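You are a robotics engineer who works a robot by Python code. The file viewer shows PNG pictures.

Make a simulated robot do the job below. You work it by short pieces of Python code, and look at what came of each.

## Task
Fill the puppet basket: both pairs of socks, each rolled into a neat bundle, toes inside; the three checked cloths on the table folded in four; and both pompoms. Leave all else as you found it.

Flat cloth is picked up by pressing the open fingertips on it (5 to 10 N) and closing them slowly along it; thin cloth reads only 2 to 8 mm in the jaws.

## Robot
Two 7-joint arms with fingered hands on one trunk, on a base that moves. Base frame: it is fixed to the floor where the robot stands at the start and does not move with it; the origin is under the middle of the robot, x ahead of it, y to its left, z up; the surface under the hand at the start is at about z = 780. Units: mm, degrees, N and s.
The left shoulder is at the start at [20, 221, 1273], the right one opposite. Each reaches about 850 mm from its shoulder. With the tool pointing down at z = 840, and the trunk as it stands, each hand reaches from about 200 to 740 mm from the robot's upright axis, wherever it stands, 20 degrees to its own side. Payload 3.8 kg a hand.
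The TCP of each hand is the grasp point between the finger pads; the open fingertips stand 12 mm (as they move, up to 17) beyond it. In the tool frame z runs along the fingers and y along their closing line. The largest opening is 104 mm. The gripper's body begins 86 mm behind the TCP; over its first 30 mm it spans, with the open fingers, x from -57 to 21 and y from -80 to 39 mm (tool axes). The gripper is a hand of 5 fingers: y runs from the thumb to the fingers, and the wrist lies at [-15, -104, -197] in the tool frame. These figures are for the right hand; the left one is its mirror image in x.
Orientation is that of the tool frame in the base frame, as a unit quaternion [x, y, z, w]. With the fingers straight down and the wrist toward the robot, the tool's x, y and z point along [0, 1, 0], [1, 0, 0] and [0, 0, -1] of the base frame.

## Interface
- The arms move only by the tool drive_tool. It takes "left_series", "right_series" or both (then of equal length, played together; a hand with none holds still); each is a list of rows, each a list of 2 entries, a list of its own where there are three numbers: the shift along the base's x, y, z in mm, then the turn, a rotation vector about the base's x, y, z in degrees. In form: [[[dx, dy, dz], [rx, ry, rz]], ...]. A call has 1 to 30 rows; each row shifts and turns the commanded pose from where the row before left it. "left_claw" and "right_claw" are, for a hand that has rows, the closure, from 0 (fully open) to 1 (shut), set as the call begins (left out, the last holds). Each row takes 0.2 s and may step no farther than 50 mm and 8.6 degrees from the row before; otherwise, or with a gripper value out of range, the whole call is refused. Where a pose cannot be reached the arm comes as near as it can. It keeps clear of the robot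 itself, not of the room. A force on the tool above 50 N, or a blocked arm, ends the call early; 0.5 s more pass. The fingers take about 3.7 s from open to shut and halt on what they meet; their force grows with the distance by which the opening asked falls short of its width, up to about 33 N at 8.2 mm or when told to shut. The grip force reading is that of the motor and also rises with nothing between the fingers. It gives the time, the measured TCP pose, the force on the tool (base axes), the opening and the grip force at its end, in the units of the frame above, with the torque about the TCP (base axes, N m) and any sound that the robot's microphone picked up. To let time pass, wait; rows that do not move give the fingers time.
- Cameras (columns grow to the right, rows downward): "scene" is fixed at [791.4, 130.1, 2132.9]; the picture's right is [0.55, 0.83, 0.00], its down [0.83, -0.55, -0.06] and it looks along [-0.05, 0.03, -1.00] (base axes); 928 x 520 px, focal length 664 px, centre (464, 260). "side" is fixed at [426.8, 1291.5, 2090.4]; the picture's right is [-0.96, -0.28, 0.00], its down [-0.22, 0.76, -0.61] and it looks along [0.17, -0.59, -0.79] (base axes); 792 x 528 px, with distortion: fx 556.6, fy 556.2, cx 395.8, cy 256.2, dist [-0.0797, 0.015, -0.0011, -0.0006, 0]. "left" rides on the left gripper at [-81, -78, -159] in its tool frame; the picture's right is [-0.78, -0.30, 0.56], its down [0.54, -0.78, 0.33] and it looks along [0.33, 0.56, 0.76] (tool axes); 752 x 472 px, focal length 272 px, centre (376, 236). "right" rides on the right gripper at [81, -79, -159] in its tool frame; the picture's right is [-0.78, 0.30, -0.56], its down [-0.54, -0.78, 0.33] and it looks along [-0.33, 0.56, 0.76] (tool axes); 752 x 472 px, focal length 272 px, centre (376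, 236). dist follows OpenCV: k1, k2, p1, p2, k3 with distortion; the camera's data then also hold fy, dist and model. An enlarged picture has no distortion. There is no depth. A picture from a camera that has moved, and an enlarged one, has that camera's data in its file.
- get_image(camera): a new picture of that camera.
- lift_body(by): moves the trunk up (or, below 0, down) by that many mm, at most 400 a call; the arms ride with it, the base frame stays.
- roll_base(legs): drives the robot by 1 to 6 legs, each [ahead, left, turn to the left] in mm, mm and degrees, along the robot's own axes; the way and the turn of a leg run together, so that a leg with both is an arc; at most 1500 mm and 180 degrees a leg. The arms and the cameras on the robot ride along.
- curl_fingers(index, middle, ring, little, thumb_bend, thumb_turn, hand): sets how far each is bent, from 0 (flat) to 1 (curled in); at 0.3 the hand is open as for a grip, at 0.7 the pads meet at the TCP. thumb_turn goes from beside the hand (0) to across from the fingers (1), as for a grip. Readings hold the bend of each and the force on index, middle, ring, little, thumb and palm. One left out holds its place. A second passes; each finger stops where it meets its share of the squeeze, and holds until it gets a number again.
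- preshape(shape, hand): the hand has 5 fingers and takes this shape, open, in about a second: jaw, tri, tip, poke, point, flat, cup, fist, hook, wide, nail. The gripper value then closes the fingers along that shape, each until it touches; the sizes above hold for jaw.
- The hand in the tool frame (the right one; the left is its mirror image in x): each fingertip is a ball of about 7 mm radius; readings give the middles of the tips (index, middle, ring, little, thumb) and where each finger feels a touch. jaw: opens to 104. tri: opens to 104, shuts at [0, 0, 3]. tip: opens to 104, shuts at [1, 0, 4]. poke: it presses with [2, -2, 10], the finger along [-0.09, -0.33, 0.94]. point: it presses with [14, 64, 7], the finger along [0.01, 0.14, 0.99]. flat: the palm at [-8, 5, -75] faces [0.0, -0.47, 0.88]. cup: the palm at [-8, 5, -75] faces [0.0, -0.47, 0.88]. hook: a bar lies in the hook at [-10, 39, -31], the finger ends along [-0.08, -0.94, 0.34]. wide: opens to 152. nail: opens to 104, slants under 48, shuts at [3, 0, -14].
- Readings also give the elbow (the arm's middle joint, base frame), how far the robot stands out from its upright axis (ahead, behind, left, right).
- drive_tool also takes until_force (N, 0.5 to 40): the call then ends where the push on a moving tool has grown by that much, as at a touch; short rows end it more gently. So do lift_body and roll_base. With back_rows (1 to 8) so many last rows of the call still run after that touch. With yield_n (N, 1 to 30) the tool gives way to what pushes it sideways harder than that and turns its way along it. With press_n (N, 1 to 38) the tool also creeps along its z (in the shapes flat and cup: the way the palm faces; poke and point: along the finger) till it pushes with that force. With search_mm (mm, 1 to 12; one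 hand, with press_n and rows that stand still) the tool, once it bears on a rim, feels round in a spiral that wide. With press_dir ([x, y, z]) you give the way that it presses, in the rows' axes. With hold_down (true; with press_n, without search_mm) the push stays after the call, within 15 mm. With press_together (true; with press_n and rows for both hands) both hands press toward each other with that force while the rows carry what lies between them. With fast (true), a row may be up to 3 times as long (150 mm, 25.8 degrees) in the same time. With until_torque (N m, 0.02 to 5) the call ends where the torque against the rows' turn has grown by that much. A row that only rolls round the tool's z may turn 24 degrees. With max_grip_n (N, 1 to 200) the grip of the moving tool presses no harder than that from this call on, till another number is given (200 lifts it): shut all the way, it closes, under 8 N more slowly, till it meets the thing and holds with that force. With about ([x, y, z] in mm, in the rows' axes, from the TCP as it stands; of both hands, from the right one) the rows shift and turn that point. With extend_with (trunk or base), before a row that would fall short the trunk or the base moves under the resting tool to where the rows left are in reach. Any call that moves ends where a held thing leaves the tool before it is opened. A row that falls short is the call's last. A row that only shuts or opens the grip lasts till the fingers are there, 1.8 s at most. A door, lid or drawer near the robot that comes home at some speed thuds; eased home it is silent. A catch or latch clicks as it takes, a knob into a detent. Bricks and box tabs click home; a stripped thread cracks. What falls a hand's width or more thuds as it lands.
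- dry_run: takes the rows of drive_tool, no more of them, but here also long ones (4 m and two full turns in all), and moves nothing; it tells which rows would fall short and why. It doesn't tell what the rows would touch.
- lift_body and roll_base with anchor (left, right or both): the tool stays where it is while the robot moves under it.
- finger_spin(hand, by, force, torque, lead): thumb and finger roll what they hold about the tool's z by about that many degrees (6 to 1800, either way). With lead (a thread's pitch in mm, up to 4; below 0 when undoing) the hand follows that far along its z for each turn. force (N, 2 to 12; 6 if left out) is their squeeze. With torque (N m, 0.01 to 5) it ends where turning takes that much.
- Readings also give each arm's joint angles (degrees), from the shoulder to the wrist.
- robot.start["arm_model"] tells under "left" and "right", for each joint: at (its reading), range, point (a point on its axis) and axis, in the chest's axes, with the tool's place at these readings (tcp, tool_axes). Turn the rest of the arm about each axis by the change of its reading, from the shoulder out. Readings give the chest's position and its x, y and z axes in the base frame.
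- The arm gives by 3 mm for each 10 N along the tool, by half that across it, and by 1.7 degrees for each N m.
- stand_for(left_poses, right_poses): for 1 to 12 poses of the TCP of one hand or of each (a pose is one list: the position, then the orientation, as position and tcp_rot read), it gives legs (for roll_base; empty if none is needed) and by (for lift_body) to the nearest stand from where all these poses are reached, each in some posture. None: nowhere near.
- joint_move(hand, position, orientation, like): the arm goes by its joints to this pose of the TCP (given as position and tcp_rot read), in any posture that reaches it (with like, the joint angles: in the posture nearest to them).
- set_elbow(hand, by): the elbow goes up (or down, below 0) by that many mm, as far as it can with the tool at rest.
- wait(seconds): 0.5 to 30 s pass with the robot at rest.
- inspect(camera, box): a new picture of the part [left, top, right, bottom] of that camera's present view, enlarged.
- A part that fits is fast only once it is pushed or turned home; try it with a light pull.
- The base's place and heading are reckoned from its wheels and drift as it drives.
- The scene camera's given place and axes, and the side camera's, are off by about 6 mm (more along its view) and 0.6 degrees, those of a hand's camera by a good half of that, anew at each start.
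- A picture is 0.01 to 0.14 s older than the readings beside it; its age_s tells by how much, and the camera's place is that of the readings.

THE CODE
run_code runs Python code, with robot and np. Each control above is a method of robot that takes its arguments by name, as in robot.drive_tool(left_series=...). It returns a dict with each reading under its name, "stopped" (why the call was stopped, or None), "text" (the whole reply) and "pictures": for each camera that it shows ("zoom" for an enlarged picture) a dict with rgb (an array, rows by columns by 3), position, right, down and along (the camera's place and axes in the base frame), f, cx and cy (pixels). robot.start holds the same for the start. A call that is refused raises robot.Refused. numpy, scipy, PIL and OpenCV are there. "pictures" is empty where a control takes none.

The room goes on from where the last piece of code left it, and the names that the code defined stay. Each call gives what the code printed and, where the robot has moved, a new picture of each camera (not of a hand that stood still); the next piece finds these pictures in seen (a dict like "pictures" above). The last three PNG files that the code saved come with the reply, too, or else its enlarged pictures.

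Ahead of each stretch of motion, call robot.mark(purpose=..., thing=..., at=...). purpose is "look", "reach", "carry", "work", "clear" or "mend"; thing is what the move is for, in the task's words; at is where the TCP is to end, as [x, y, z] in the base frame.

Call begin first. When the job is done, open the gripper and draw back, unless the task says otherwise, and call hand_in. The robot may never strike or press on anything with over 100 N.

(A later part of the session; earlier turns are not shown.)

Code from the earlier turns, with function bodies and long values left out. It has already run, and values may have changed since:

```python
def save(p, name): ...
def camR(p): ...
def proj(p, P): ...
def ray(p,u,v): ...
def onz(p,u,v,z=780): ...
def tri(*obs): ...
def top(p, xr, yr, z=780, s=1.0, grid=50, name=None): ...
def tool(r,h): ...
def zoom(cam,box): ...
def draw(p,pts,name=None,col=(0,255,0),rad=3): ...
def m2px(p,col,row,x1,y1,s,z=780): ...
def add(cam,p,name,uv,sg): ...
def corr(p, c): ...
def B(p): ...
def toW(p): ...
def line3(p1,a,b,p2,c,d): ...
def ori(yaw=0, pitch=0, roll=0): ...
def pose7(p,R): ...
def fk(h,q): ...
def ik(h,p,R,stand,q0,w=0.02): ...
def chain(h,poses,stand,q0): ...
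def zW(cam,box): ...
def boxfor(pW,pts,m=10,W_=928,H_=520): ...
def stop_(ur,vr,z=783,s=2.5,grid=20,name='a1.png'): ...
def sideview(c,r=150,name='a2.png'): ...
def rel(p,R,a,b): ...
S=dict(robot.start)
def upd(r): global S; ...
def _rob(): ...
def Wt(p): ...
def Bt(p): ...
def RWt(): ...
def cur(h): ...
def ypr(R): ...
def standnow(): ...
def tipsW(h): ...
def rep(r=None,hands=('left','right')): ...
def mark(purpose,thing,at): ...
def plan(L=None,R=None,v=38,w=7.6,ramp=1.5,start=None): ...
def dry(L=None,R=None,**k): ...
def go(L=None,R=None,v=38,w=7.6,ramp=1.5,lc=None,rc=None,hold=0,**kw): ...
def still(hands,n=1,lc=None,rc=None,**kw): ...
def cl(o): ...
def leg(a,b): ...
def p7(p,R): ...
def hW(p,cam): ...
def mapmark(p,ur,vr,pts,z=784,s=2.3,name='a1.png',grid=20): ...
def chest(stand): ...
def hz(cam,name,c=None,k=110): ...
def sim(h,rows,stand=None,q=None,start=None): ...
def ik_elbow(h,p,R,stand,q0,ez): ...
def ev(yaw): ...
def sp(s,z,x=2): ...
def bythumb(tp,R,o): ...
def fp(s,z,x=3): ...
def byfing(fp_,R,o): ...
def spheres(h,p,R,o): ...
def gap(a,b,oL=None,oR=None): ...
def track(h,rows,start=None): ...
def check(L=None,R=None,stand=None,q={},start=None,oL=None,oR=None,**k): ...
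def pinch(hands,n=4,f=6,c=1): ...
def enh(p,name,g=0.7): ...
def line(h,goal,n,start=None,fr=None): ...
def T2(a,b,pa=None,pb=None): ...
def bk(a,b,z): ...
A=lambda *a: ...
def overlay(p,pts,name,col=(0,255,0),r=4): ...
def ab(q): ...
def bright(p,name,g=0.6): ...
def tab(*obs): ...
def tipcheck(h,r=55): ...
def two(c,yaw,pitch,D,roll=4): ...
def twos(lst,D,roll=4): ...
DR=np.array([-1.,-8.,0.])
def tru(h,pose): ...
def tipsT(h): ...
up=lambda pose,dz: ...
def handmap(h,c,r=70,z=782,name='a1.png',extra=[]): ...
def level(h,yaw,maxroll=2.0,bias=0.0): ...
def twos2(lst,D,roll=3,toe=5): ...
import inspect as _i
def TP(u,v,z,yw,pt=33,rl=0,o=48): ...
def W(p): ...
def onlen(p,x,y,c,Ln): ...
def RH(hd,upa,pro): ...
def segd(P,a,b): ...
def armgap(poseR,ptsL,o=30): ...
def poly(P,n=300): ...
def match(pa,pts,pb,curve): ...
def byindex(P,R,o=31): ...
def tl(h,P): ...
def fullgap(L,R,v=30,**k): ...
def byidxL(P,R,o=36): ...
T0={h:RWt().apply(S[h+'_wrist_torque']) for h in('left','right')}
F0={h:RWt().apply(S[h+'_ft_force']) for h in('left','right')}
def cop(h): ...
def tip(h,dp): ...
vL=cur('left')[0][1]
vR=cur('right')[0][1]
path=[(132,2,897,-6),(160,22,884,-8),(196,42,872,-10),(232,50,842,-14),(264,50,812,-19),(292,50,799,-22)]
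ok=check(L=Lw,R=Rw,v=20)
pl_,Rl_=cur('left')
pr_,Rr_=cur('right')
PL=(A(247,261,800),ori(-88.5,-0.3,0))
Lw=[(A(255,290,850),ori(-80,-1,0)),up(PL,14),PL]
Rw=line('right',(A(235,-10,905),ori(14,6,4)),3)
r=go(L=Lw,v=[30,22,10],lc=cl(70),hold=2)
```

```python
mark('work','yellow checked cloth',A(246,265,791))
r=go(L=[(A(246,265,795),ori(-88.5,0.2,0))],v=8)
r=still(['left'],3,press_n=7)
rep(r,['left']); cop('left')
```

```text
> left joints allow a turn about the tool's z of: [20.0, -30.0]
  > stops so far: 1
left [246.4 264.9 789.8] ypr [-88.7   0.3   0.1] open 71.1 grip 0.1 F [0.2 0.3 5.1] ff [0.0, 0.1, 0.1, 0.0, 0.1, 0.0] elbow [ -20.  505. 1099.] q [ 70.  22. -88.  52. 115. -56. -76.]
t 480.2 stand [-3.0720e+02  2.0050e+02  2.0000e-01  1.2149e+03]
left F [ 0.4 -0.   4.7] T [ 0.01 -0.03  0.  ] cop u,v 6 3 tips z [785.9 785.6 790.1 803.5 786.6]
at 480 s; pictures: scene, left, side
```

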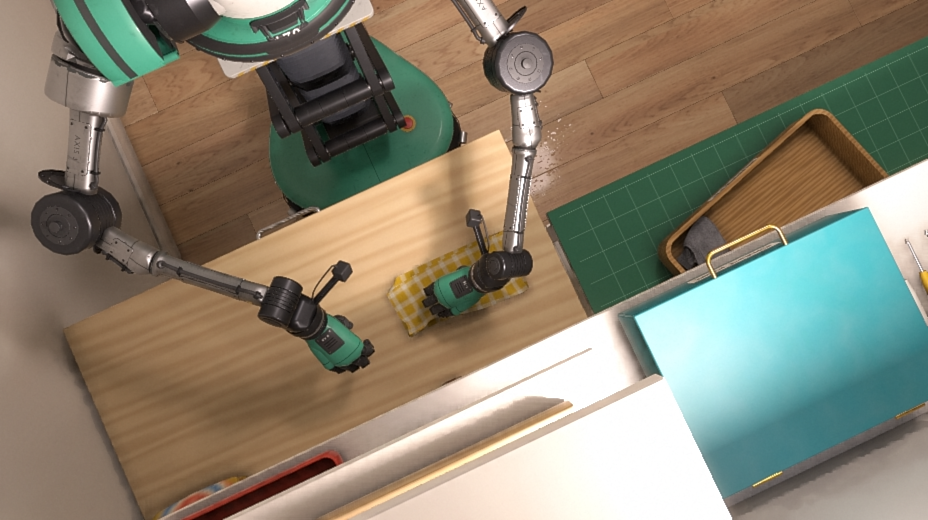

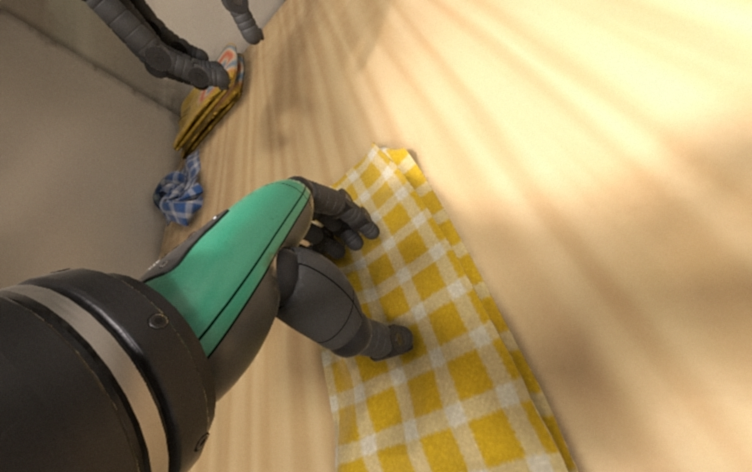

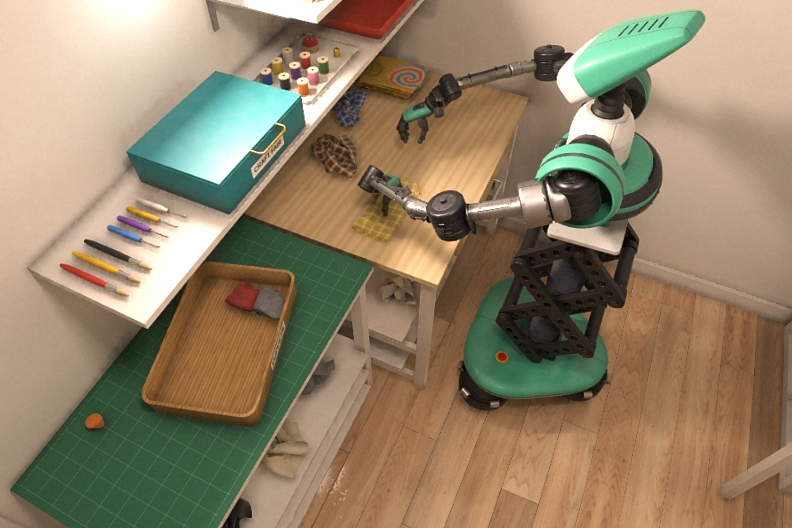

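```python
r=still(['left'],4,lc=1,press_n=7)
rep(r,['left'])
hz('left','a1.png',k=130)
ps=stop_((120,380),(100,440),s=3,z=786,name='a3.png')
pR=hW(robot.get_image(camera='right')['pictures']['right'],'right'); save(pR,'a2.png')
```

```text
> left joints allow a turn about the tool's z of: [20.0, -30.0]
  > stops so far: 1
left [246.9 264.7 790.8] ypr [-88.6   0.6   0. ] open 0.0 grip 33.3 F [-1.2  1.5  6.9] ff [0.1, 0.0, 0.0, 0.1, 0.0, 0.0] elbow [ -20.  505. 1098.] q [ 70.  22. -87.  51. 115. -56. -76.]
t 484.3 stand [-3.0720e+02  2.0050e+02  2.0000e-01  1.2148e+03]
at 484 s; pictures: scene, left, side, a1.png, a3.png, a2.png
```

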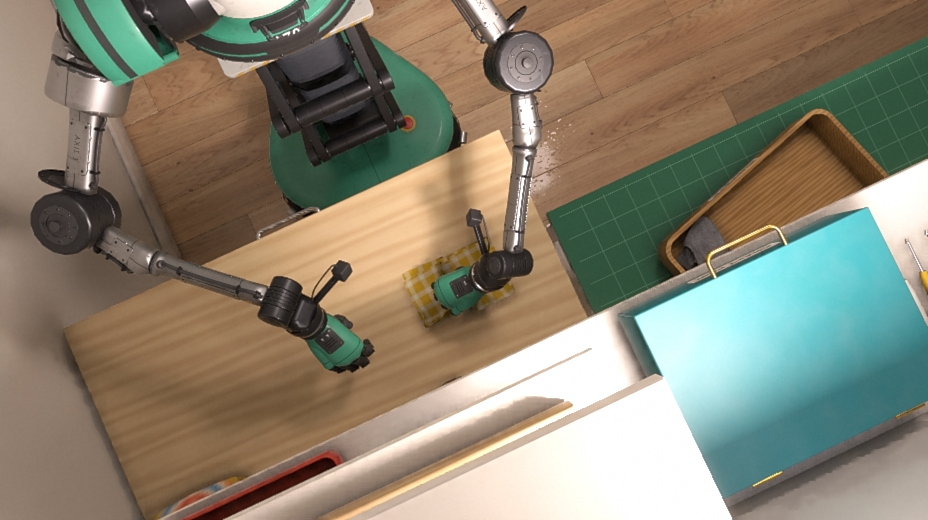

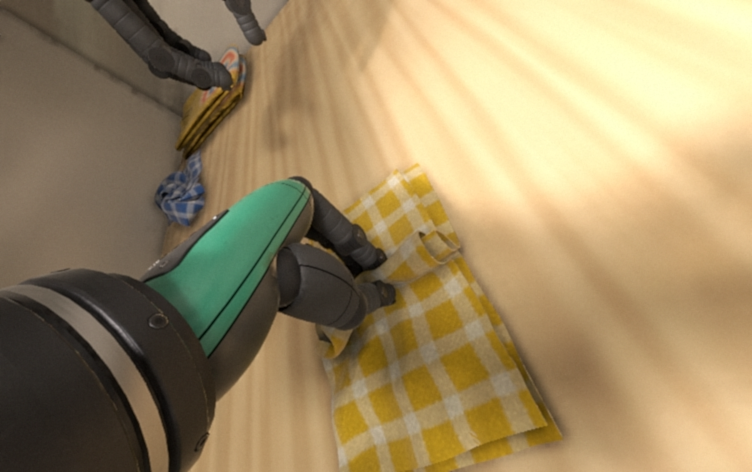

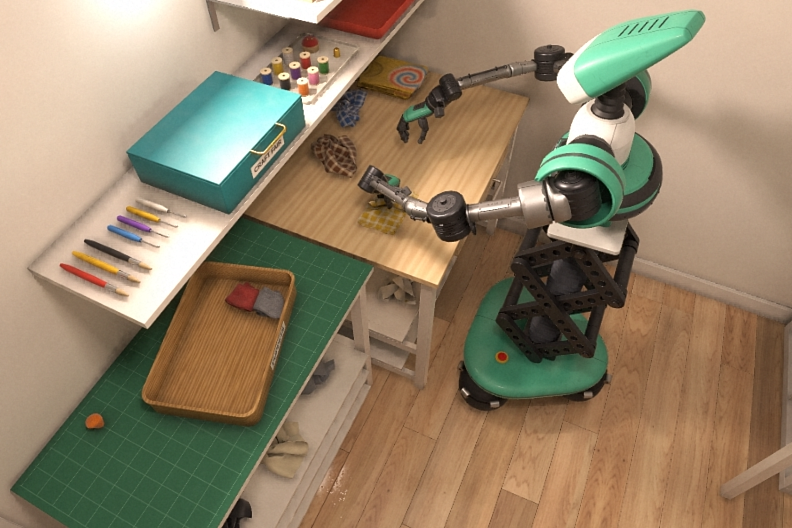

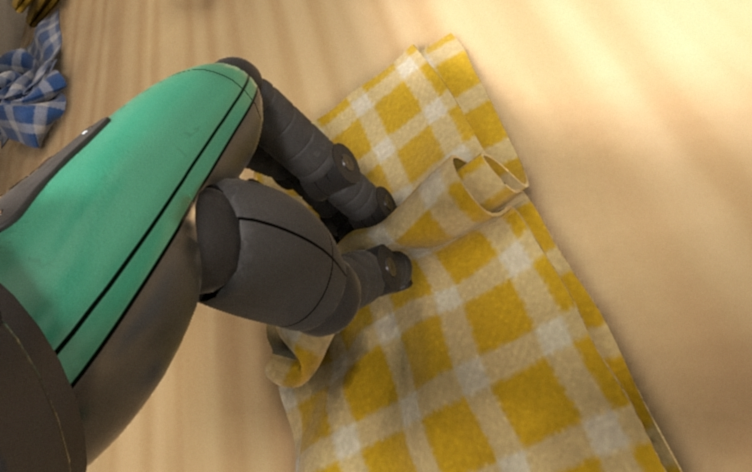

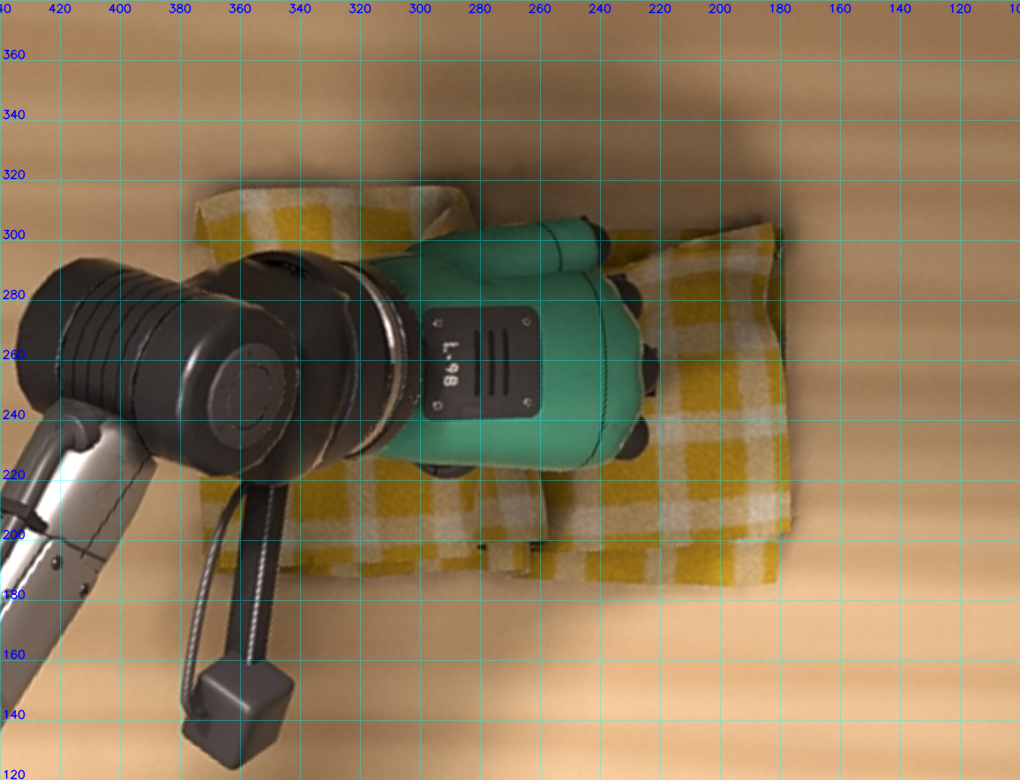

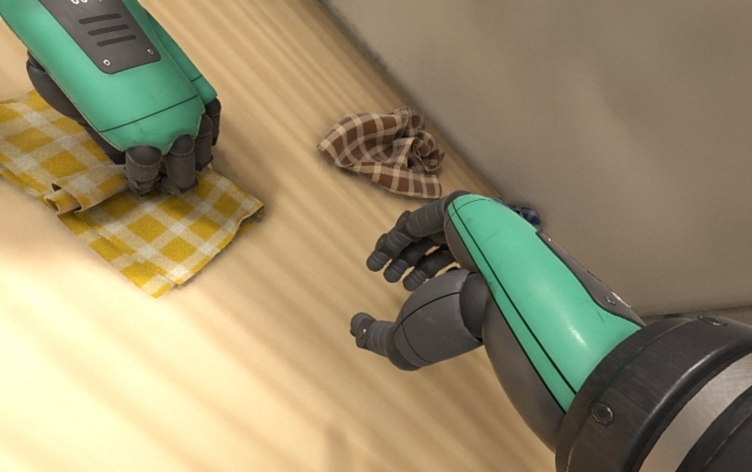

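```python
Lw=[(A(247,265,830),ori(-88,0,0)),(A(243,280,925),ori(-78,3,0)),(A(228,360,985),ori(-30,12,0)),(A(220,440,1000),ori(12,20,0))]
Rw=line('right',(A(150,-10,930),ori(14,14,4)),4)
print(check(L=Lw,R=Rw,v=26,w=6.5)); dry(L=Lw,R=Rw,v=26,w=6.5)
mark('carry','yellow checked cloth',A(243,280,925))
r=go(L=Lw[:2],R=Rw[:2],v=[14,24])
rep(r)
pS=sideview(A(243,280,870),r=130,name='a1.png')
hz('left','a2.png',c=(400,330),k=130)
pR=hW(zoom('right',[0,0,400,260]),'right'); save(pR,'a3.png')
```

```text
left 21 rows err 0.0 0.0 elbow v min 516.0 z min 1103.0 wrist v min 370.0 z min 996.0 cam z min 958.0   
   q min [ 71.  24. -92.  56.  24. -71. -73.] max [ 88.  69. -86. 127. 114. -38.  83.] end [ 81.  68. -86. 127.  24. -71.  83.]
right 21 rows err 0.0 0.0 elbow v min -305.0 z min 1117.0 wrist v min -74.0 z min 1095.0 cam z min 1066.0   
   q min [ 54.  48. -73.  99.  30. -56.  44.] max [ 66.  81. -71. 131.  49. -40.  62.] end [ 54.  81. -71. 131.  30. -40.  62.]
hand gap 140
True
dry 21 rows: every row is in reach
left fingertips at the last pose, as now bent (base frame): [[771.0, 304.0, 993.0], [771.0, 319.0, 993.0], [765.0, 338.0, 995.0], [762.0, 352.0, 1009.0], [758.0, 309.0, 990.0]]
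right fingertips at the last pose, as now bent (base frame): [[654.0, -117.0, 931.0], [656.0, -134.0, 930.0], [658.0, -151.0, 932.0], [659.0, -166.0, 944.0], [611.0, -127.0, 921.0]]
  > left joints allow a turn about the tool's z of: [60.0, -210.0]
  > right joints allow a turn about the tool's z of: [140.0, -190.0]
  > stops so far: 1
left [242.5 280.3 920.7] ypr [-77.8   3.   -0.4] open 0.0 grip 33.8 F [-0.3 -0.   0. ] ff [0.1, 0.0, 0.1, 0.0, 0.1, 0.1] elbow [ -36.  579. 1156.] q [ 81.  38. -86.  77. 111. -54. -50.]
right [208.4  30.  914.6] ypr [13.8  6.9  3.7] open 30.4 grip 0.0 F [-0.1  0.4 -0.4] ff [0.0, 0.1, 0.0, 0.0, 0.0, 0.0] elbow [-135. -265. 1129.] q [ 61.  62. -71. 115.  42. -51.  50.]
t 486.6 stand [-3.0720e+02  2.0050e+02  2.0000e-01  1.2145e+03]
at 487 s; pictures: scene, right, left, side, a1.png, a2.png, a3.png
```

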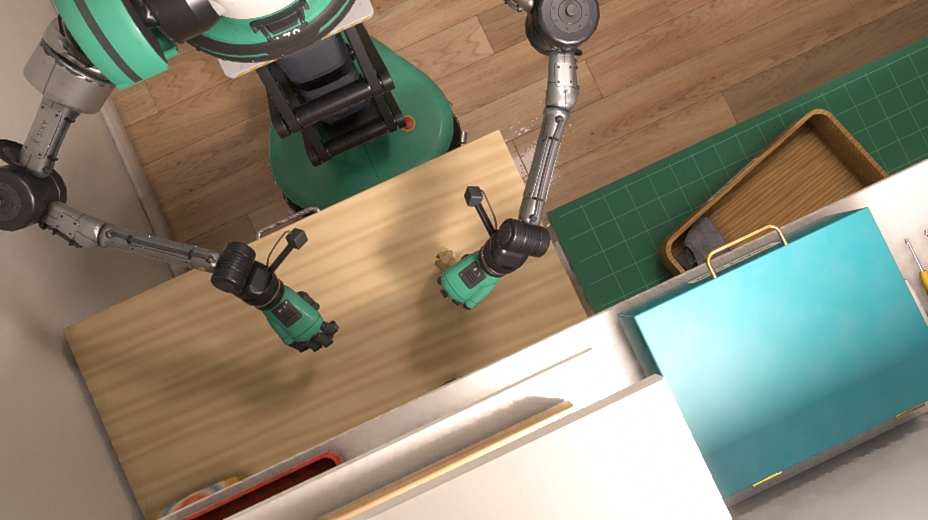

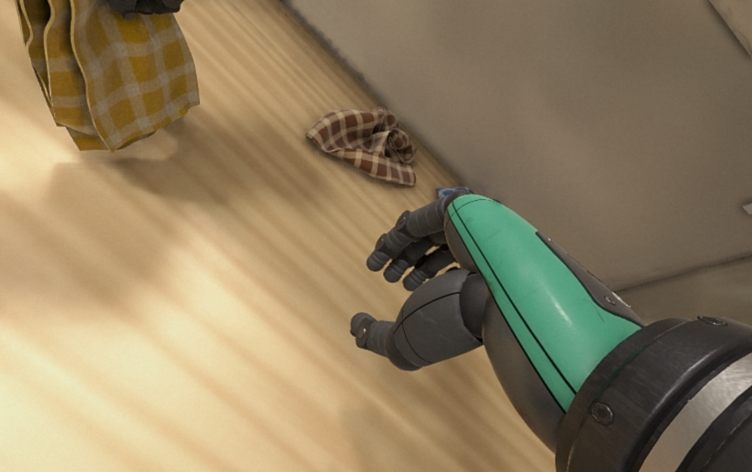

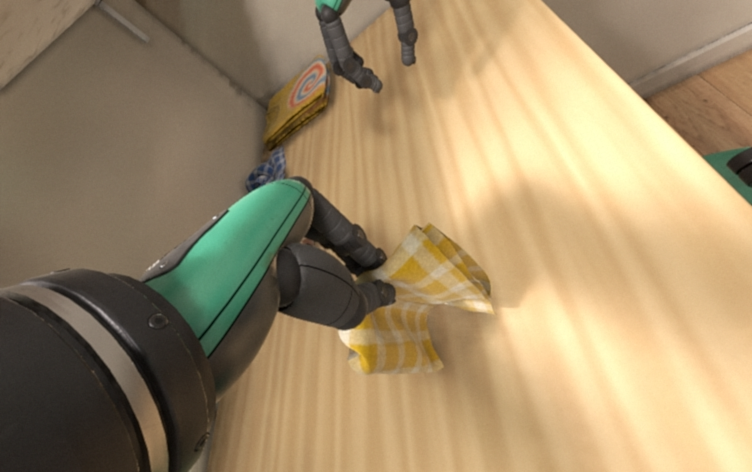

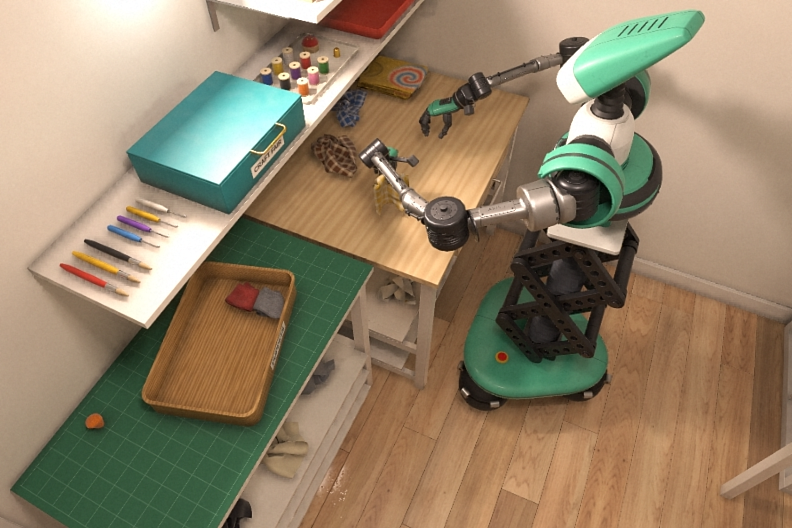

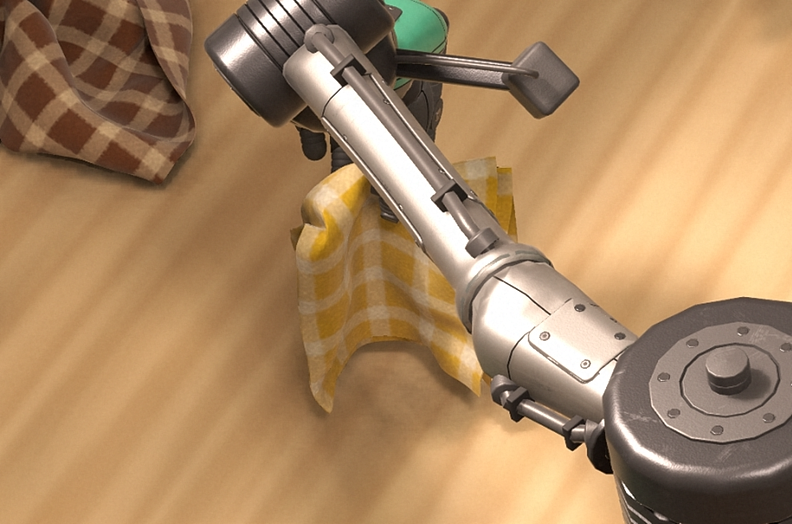

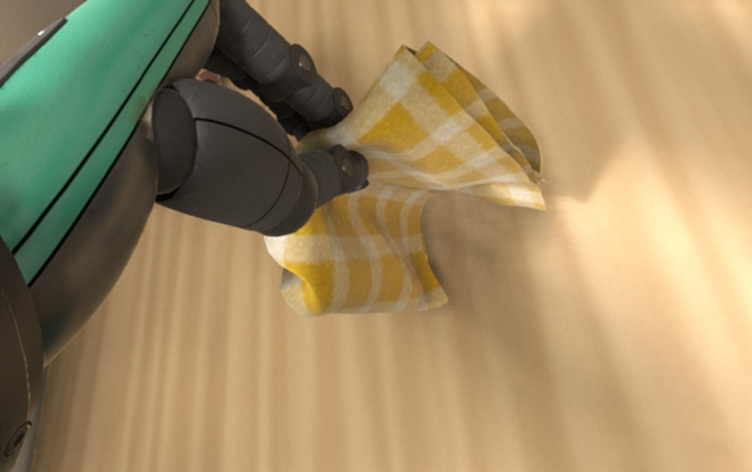

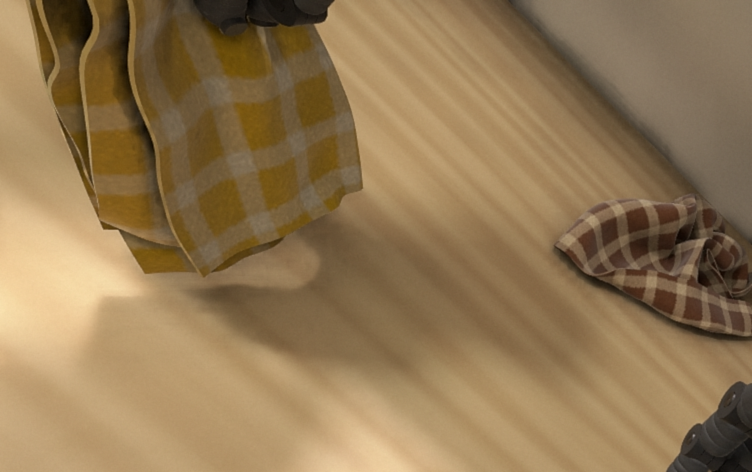

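```python
mark('carry','yellow checked cloth',bk(95,120,990))
r=go(L=Lw[2:],R=Rw[2:],v=26,w=6.5)
rep(r)
st=standnow()
lg=[leg(st[:3],(-297,640,0)),leg((-297,640,0),(-205,800,0))]; print(lg)
r=upd(robot.roll_base(legs=lg)); rep(r)
pS=sideview(bk(0,60,850),r=280,name='a1.png')
```

```text
> left joints allow a turn about the tool's z of: [230.0, -100.0]
  > right joints allow a turn about the tool's z of: [120.0, -20.0]
  > stops so far: 1
left [ 219.5  439.7 1000.3] ypr [11.8 19.8  0.5] open 0.0 grip 33.1 F [-0.6  0.6  4.2] ff [0.1, 0.0, 0.0, 0.0, 0.1, 0.0] elbow [-142.  681. 1187.] q [ 84.  68. -90. 126.  24. -70.  83.]
right [149.6 -10.2 930.5] ypr [13.9 14.2  4.2] open 30.4 grip 0.0 F [ 0.   0.4 -0.3] ff [0.0, 0.0, 0.0, 0.0, 0.0, 0.0] elbow [-213. -304. 1169.] q [ 53.  80. -70. 130.  30. -40.  61.]
t 490.8 stand [-3.0720e+02  2.0050e+02  2.0000e-01  1.2149e+03]
[[11.0, 439.4, -0.2], [92.0, 160.0, 0.0]]
  > stops so far: 1
left [ 320.  1035.3 1000.5] ypr [12.1 19.8  0.4] open 0.0 grip 32.8 F [-1.1 -0.8 -0.5] ff [0.1, 0.1, 0.0, 0.1, 0.1, 0.0] elbow [ -43. 1275. 1187.] q [ 84.  68. -90. 126.  24. -70.  83.]
right [252.3 585.2 930.4] ypr [14.4 14.2  4.2] open 30.4 grip 0.2 F [-0.4  0.2 -0.5] ff [0.0, 0.1, 0.0, 0.0, 0.0, 0.0] elbow [-108.  289. 1169.] q [ 53.  80. -70. 130.  30. -40.  61.]
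t 495.5 stand [-2.0800e+02  7.9170e+02  5.0000e-01  1.2149e+03]
at 496 s; pictures: scene, right, left, side, a1.png
```

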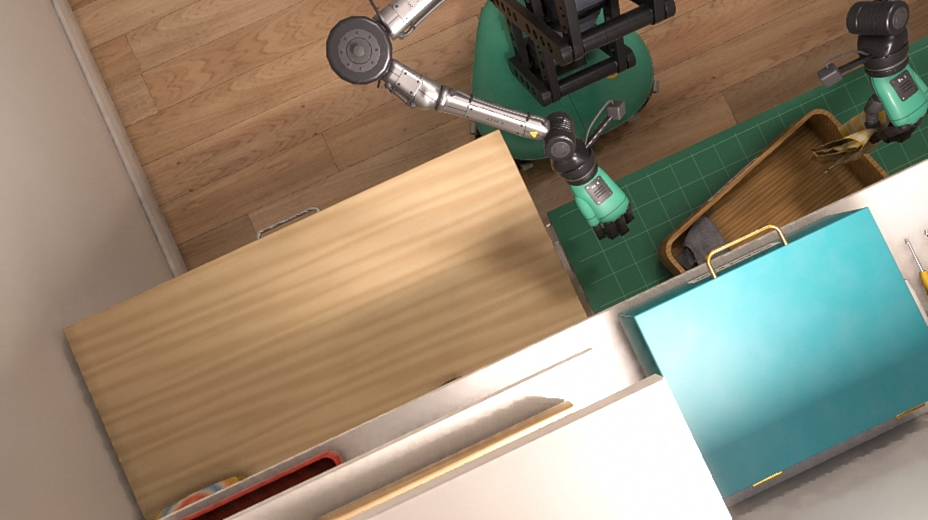

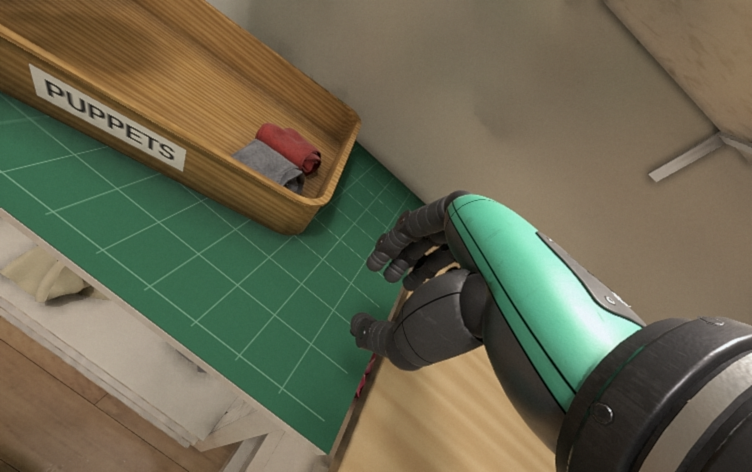

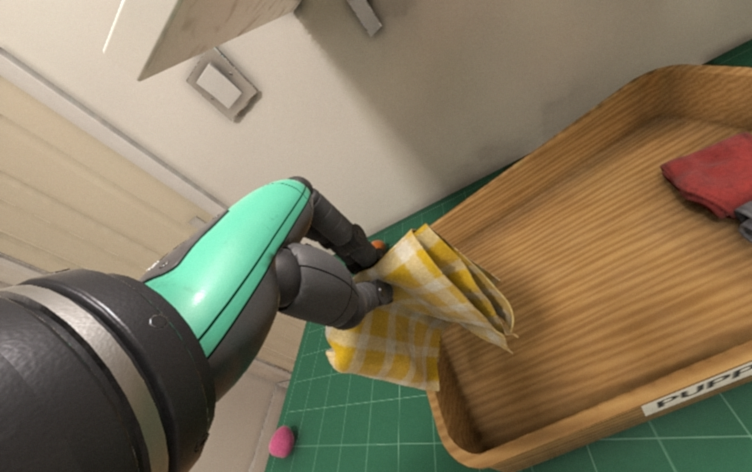

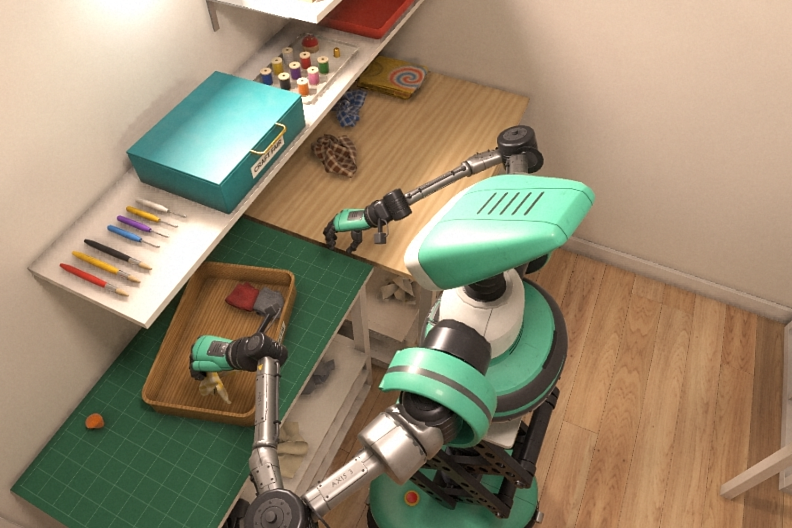

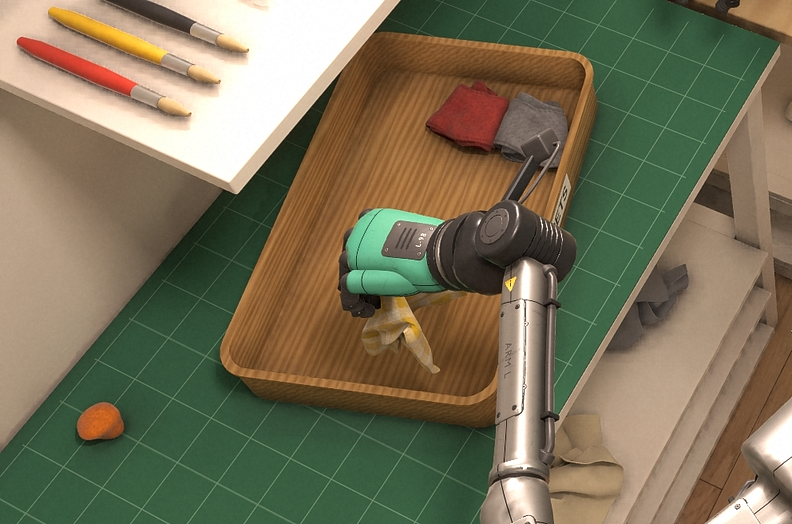

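```python
a_,b_=tipcheck('right')
pL=hW(robot.get_image(camera='left')['pictures']['left'],'left')
pts=[bk(a,b,852) for a in(-130,130) for b in np.linspace(-195,204,9)]+[bk(a,b,852) for b in(-195,204) for a in np.linspace(-130,130,7)]+[bk(a,b,790) for a in (-120,0,120) for b in (-185,-80,60,195)]
overlay(pL,pts,'a3.png',r=3)
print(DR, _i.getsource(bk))
```

```text
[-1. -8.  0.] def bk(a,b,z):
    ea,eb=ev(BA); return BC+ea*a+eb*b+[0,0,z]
at 496 s; pictures: a1.png, a2.png, a3.png
```

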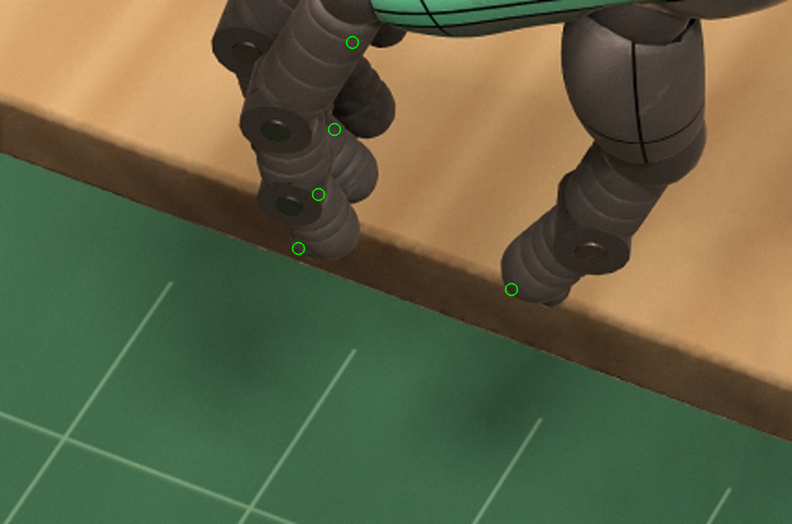

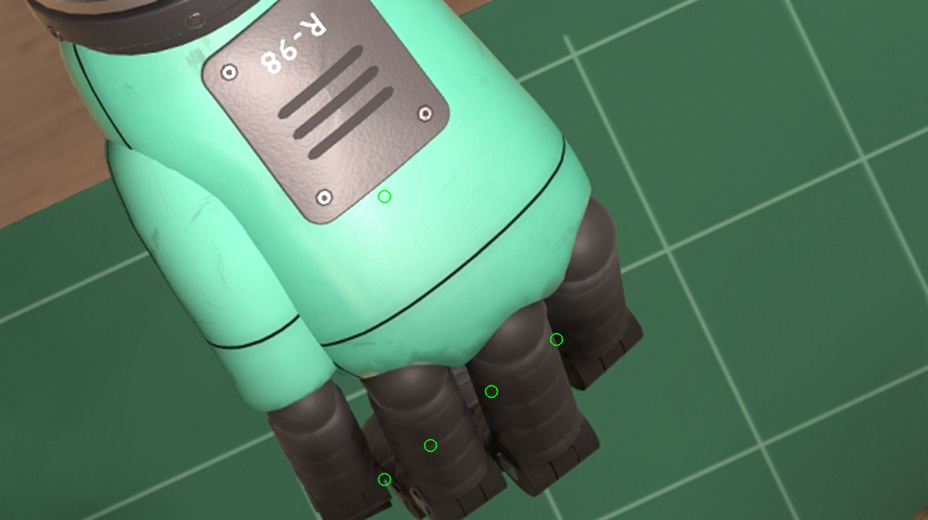

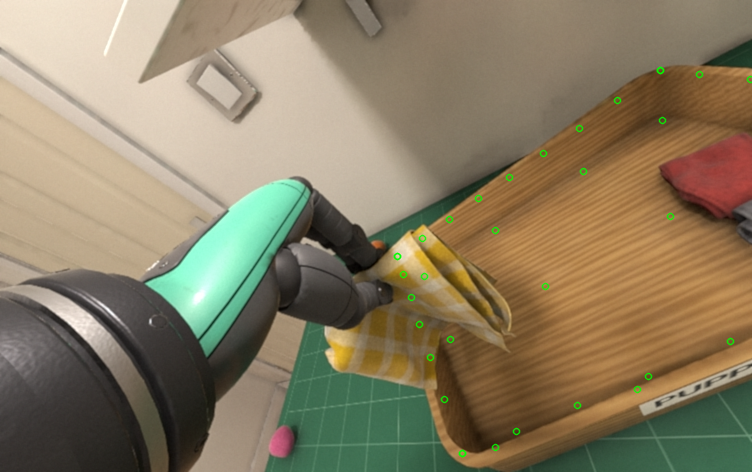

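```python
def wallgap(h,pose,o):
    Pp,rr=spheres(h,*pose,o); g=99
    for q_,r_ in zip(Pp,rr):
        a_,b_=ab(q_)[:2]
        for d_ in (130+a_,130-a_,195+b_,204-b_):
            if d_>=0: dist=np.hypot(d_,max(0,q_[2]-852))
            elif d_>-12: dist=max(0,q_[2]-852)
            else: dist=np.hypot(-d_-12,max(0,q_[2]-852))
            g=min(g,dist-r_)
    return round(g)
b0=115
path=[(0,135,950,18),(80,b0,924,10),(98,b0,910,6),(58,b0,893,6),(22,b0,862,9),(-10,b0,828,13),(-36,b0,806,16)]
Lw=[(bk(a,b,z),ori(16.6,pt,0)) for a,b,z,pt in path]
print(check(L=Lw,v=18)); print([wallgap('left',w_,0) for w_ in Lw], wallgap('left',Lw[-1],26))
print([ (w_[0]+w_[1].apply([15,-104,-197])).round() for w_ in Lw]); dry(L=Lw,v=18)
```

```text
left 22 rows err 0.0 0.0 elbow v min 1164.0 z min 1103.0 wrist v min 968.0 z min 967.0 cam z min 937.0 SHELF!  
   q min [ 66.  36. -96.  69.   7. -71.  65.] max [ 84.  67. -89. 125.  43. -55. 100.] end [ 66.  46. -96.  98.   7. -64. 100.]
hand gap 256
False
[93, 74, 53, 52, 39, 36, 19] 15
[array([ 226.,  996., 1105.]), array([ 331., 1006., 1100.]), array([ 360., 1015., 1095.]), array([ 322., 1004., 1078.]), array([ 278.,  991., 1040.]), array([236., 978., 997.]), array([203., 968., 967.])]
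dry 22 rows: every row is in reach
left fingertips at the last pose, as now bent (base frame): [[987.0, 835.0, 803.0], [987.0, 851.0, 803.0], [980.0, 869.0, 805.0], [976.0, 883.0, 819.0], [975.0, 841.0, 800.0]]
at 496 s; pictures: scene, side
```

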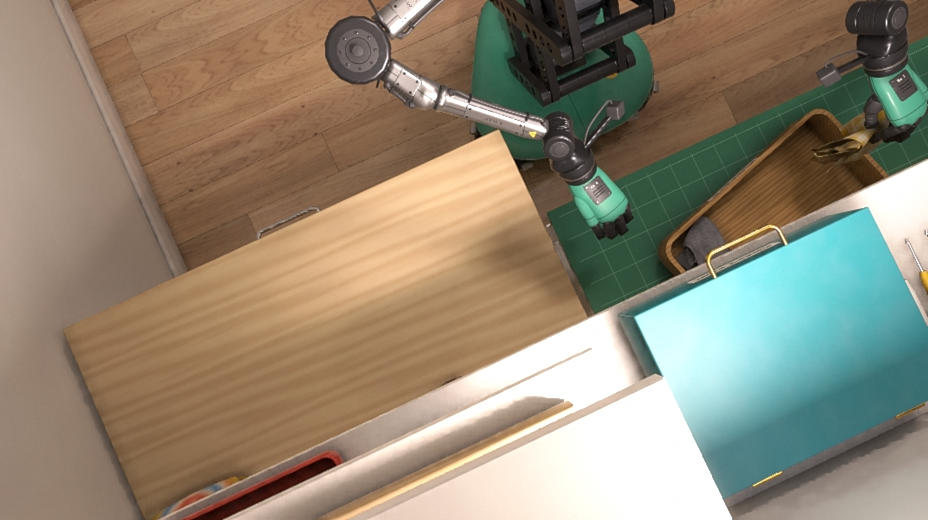

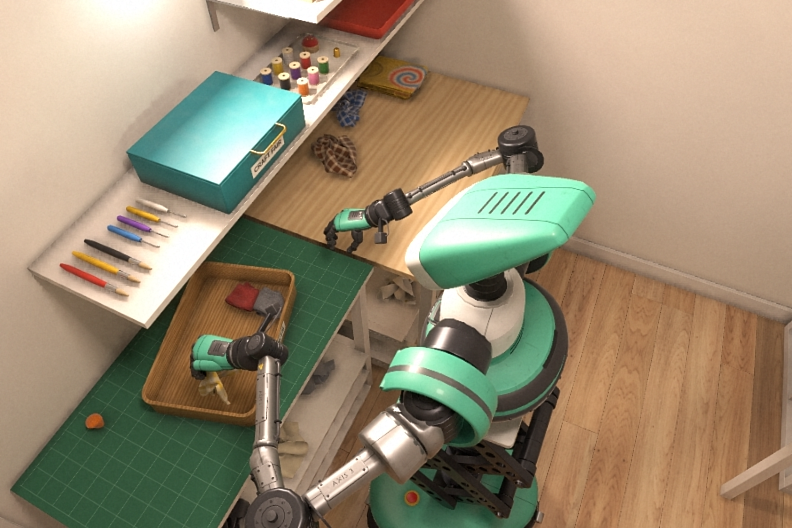

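```python
path=[(0,135,948,20),(80,b0,922,14),(98,b0,910,9),(58,b0,893,7),(22,b0,862,9),(-10,b0,828,13),(-36,b0,806,16)]
Lw=[(bk(a,b,z),ori(16.6,pt,0)) for a,b,z,pt in path]
mark('carry','yellow checked cloth',Lw[-1][0])
r=go(L=Lw,v=[26,22,12,16,16,16,14])
rep(r,['left'])
pS=sideview(bk(10,115,800),r=140,name='a1.png')
hz('left','a2.png',c=(420,260),k=130)
pR=hW(zoom('right',[0,0,380,240]),'right'); save(pR,'a3.png')
```

```text
> left joints allow a turn about the tool's z of: [70.0, -130.0]
  > stops so far: 1
left [354.1 998.1 806. ] ypr [16.5 16.  -0.1] open 0.0 grip 32.8 F [-0.4 -0.6 -0.2] ff [0.0, 0.1, 0.0, 0.0, 0.0, 0.1] elbow [  18. 1206. 1104.] q [ 66.  46. -96.  98.   7. -64. 100.]
t 500.7 stand [-2.081e+02  7.916e+02  5.000e-01  1.215e+03]
at 501 s; pictures: scene, left, side, a1.png, a2.png, a3.png
```

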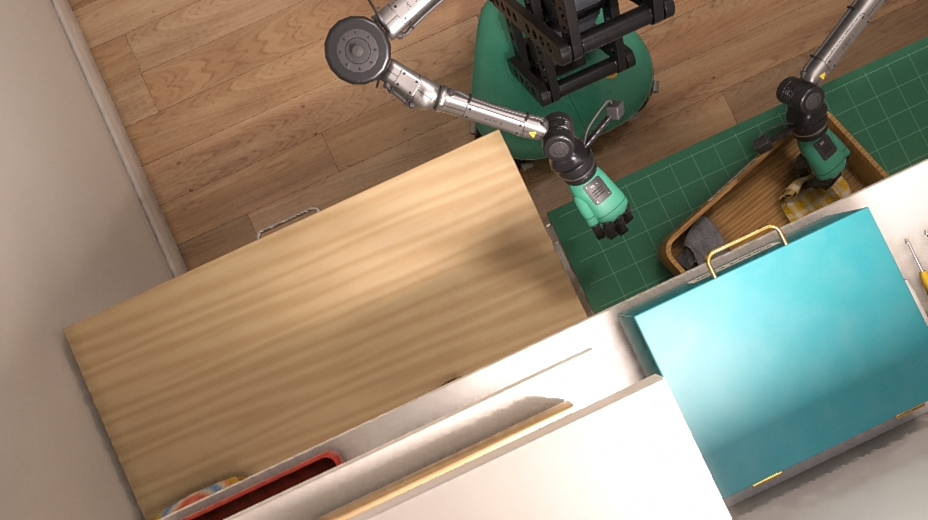

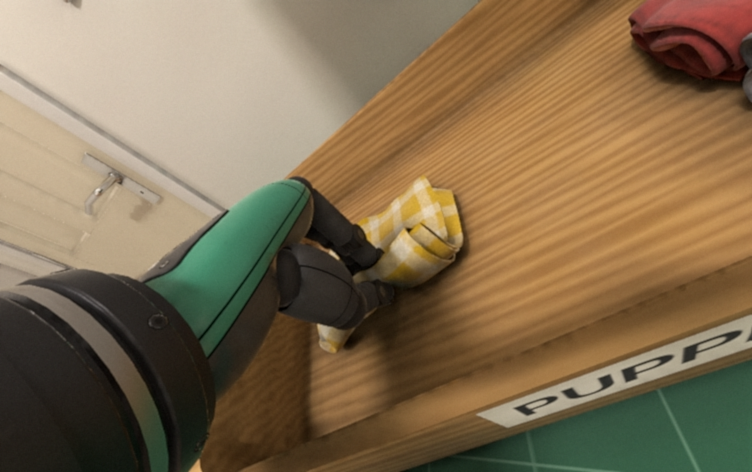

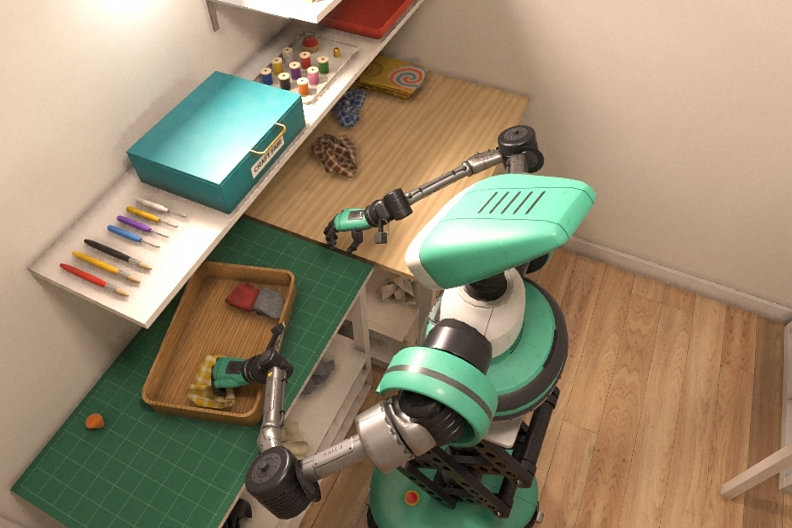

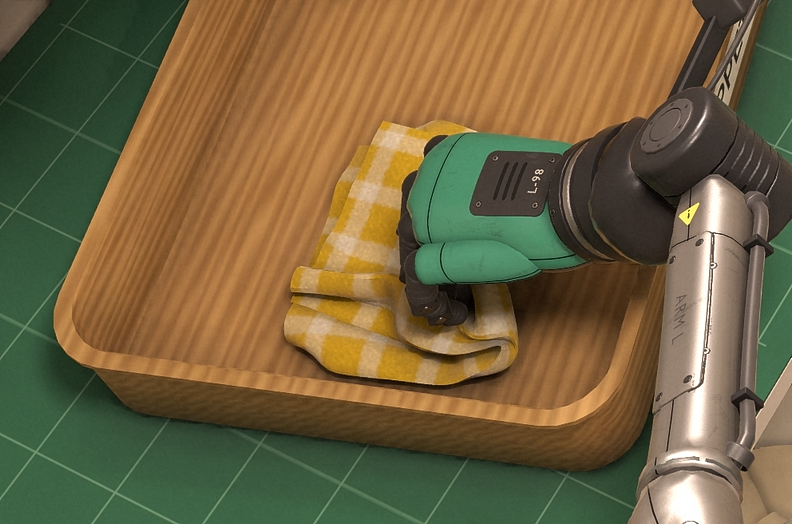

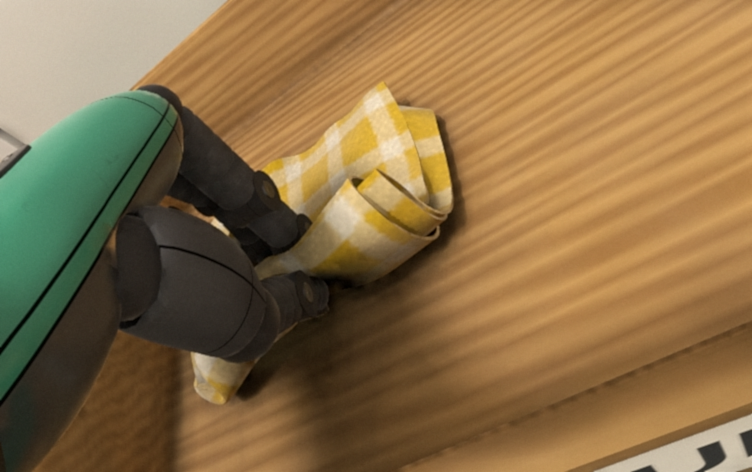

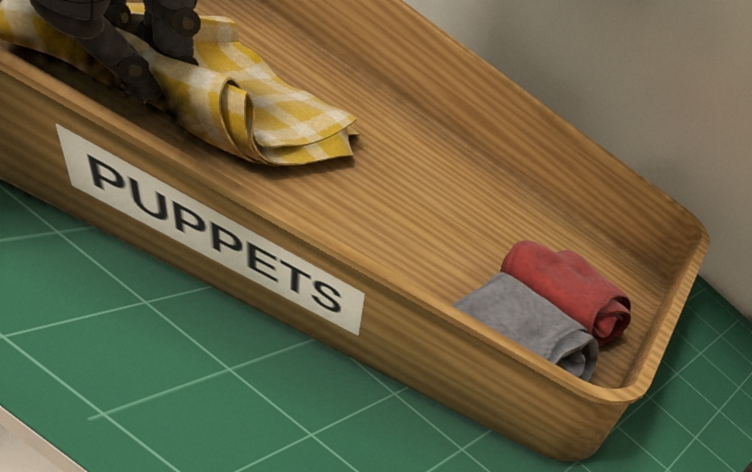

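```python
pS=sideview(bk(10,130,800),r=85,name='a1.png')
pR=hW(zoom('right',[60,0,220,105]),'right'); save(pR,'a3.png')
pL=hW(zoom('left',[370,160,520,310]),'left'); save(pL,'a2.png')
```

```text
at 501 s; pictures: a1.png, a3.png, a2.png
```

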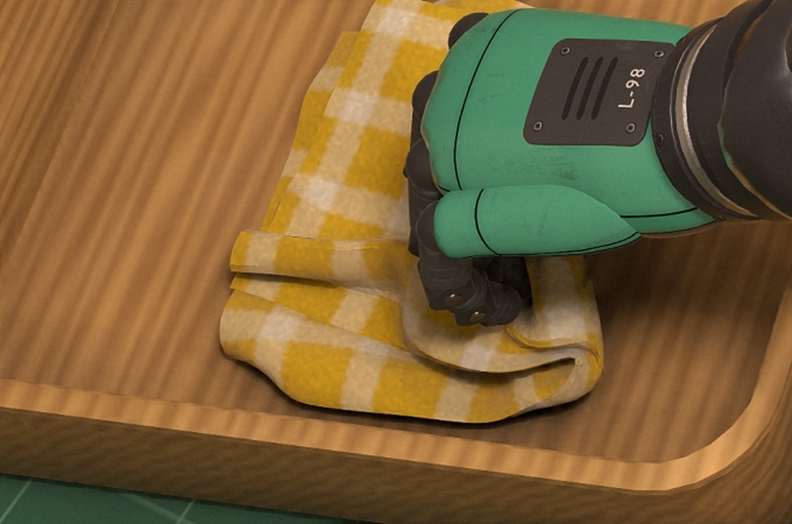

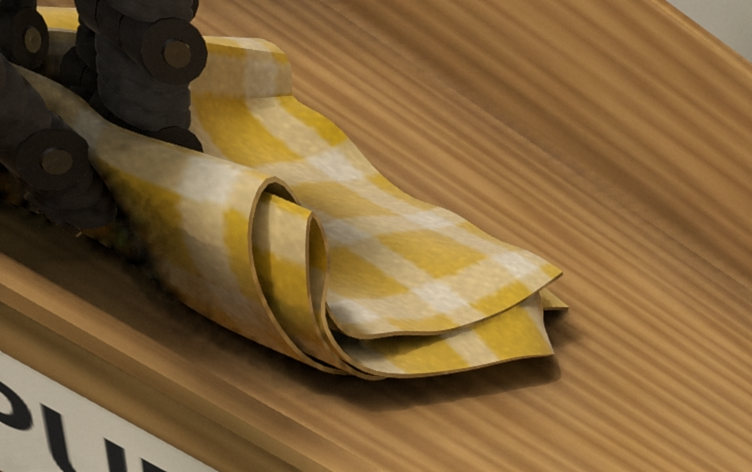

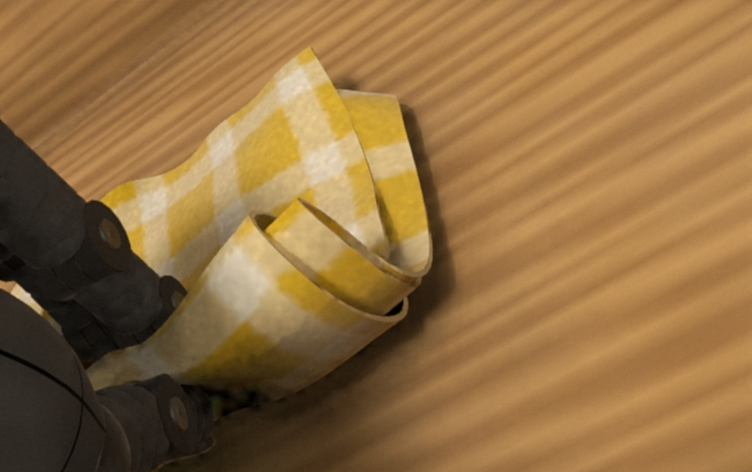

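```python
Lw=[(bk(-46,b0,807),ori(16.6,8,0)),(bk(-62,b0-8,816),ori(16.6,-6,0)),(bk(-80,b0-18,822),ori(16.6,-16,0)),(bk(-82,b0-20,870),ori(16.6,-14,0)),(bk(-90,b0-10,915),ori(16.6,-2,0))]
print(check(L=Lw,v=12)); print([wallgap('left',w_,24) for w_ in Lw])
mark('clear','yellow checked cloth',Lw[-1][0])
r=go(L=Lw[:1],v=4,ramp=0.5,lc=cl(22),hold=1)
r=go(L=Lw[1:],v=[10,10,20,24])
rep(r,['left'])
pS=sideview(bk(0,115,800),r=110,name='a1.png')
pL=hz('left','a2.png',c=(420,280),k=130)
pR=hW(zoom('right',[0,0,280,175]),'right'); save(pR,'a3.png')
```

```text
left 15 rows err 0.0 0.0 elbow v min 1192.0 z min 1107.0 wrist v min 959.0 z min 973.0 cam z min 942.0   
   q min [ 67.  43. -96.  91.  10. -77.  73.] max [ 79.  52. -88. 112.  54. -63.  98.] end [ 79.  52. -89. 112.  42. -77.  83.]
hand gap 238
True
[13, 21, 15, 26, 56]
  > left joints allow a turn about the tool's z of: [220.0, -110.0]
  > stops so far: 1
left [305.7 973.1 915.6] ypr [16.7 -2.   0.2] open 22.0 grip 0.0 F [0.  0.5 0.3] ff [0.0, 0.0, 0.0, 0.0, 0.0, 0.0] elbow [  21. 1226. 1162.] q [ 80.  52. -90. 111.  43. -77.  83.]
t 505.4 stand [-2.0810e+02  7.9160e+02  5.0000e-01  1.2151e+03]
at 505 s; pictures: scene, left, side, a1.png, a2.png, a3.png
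```

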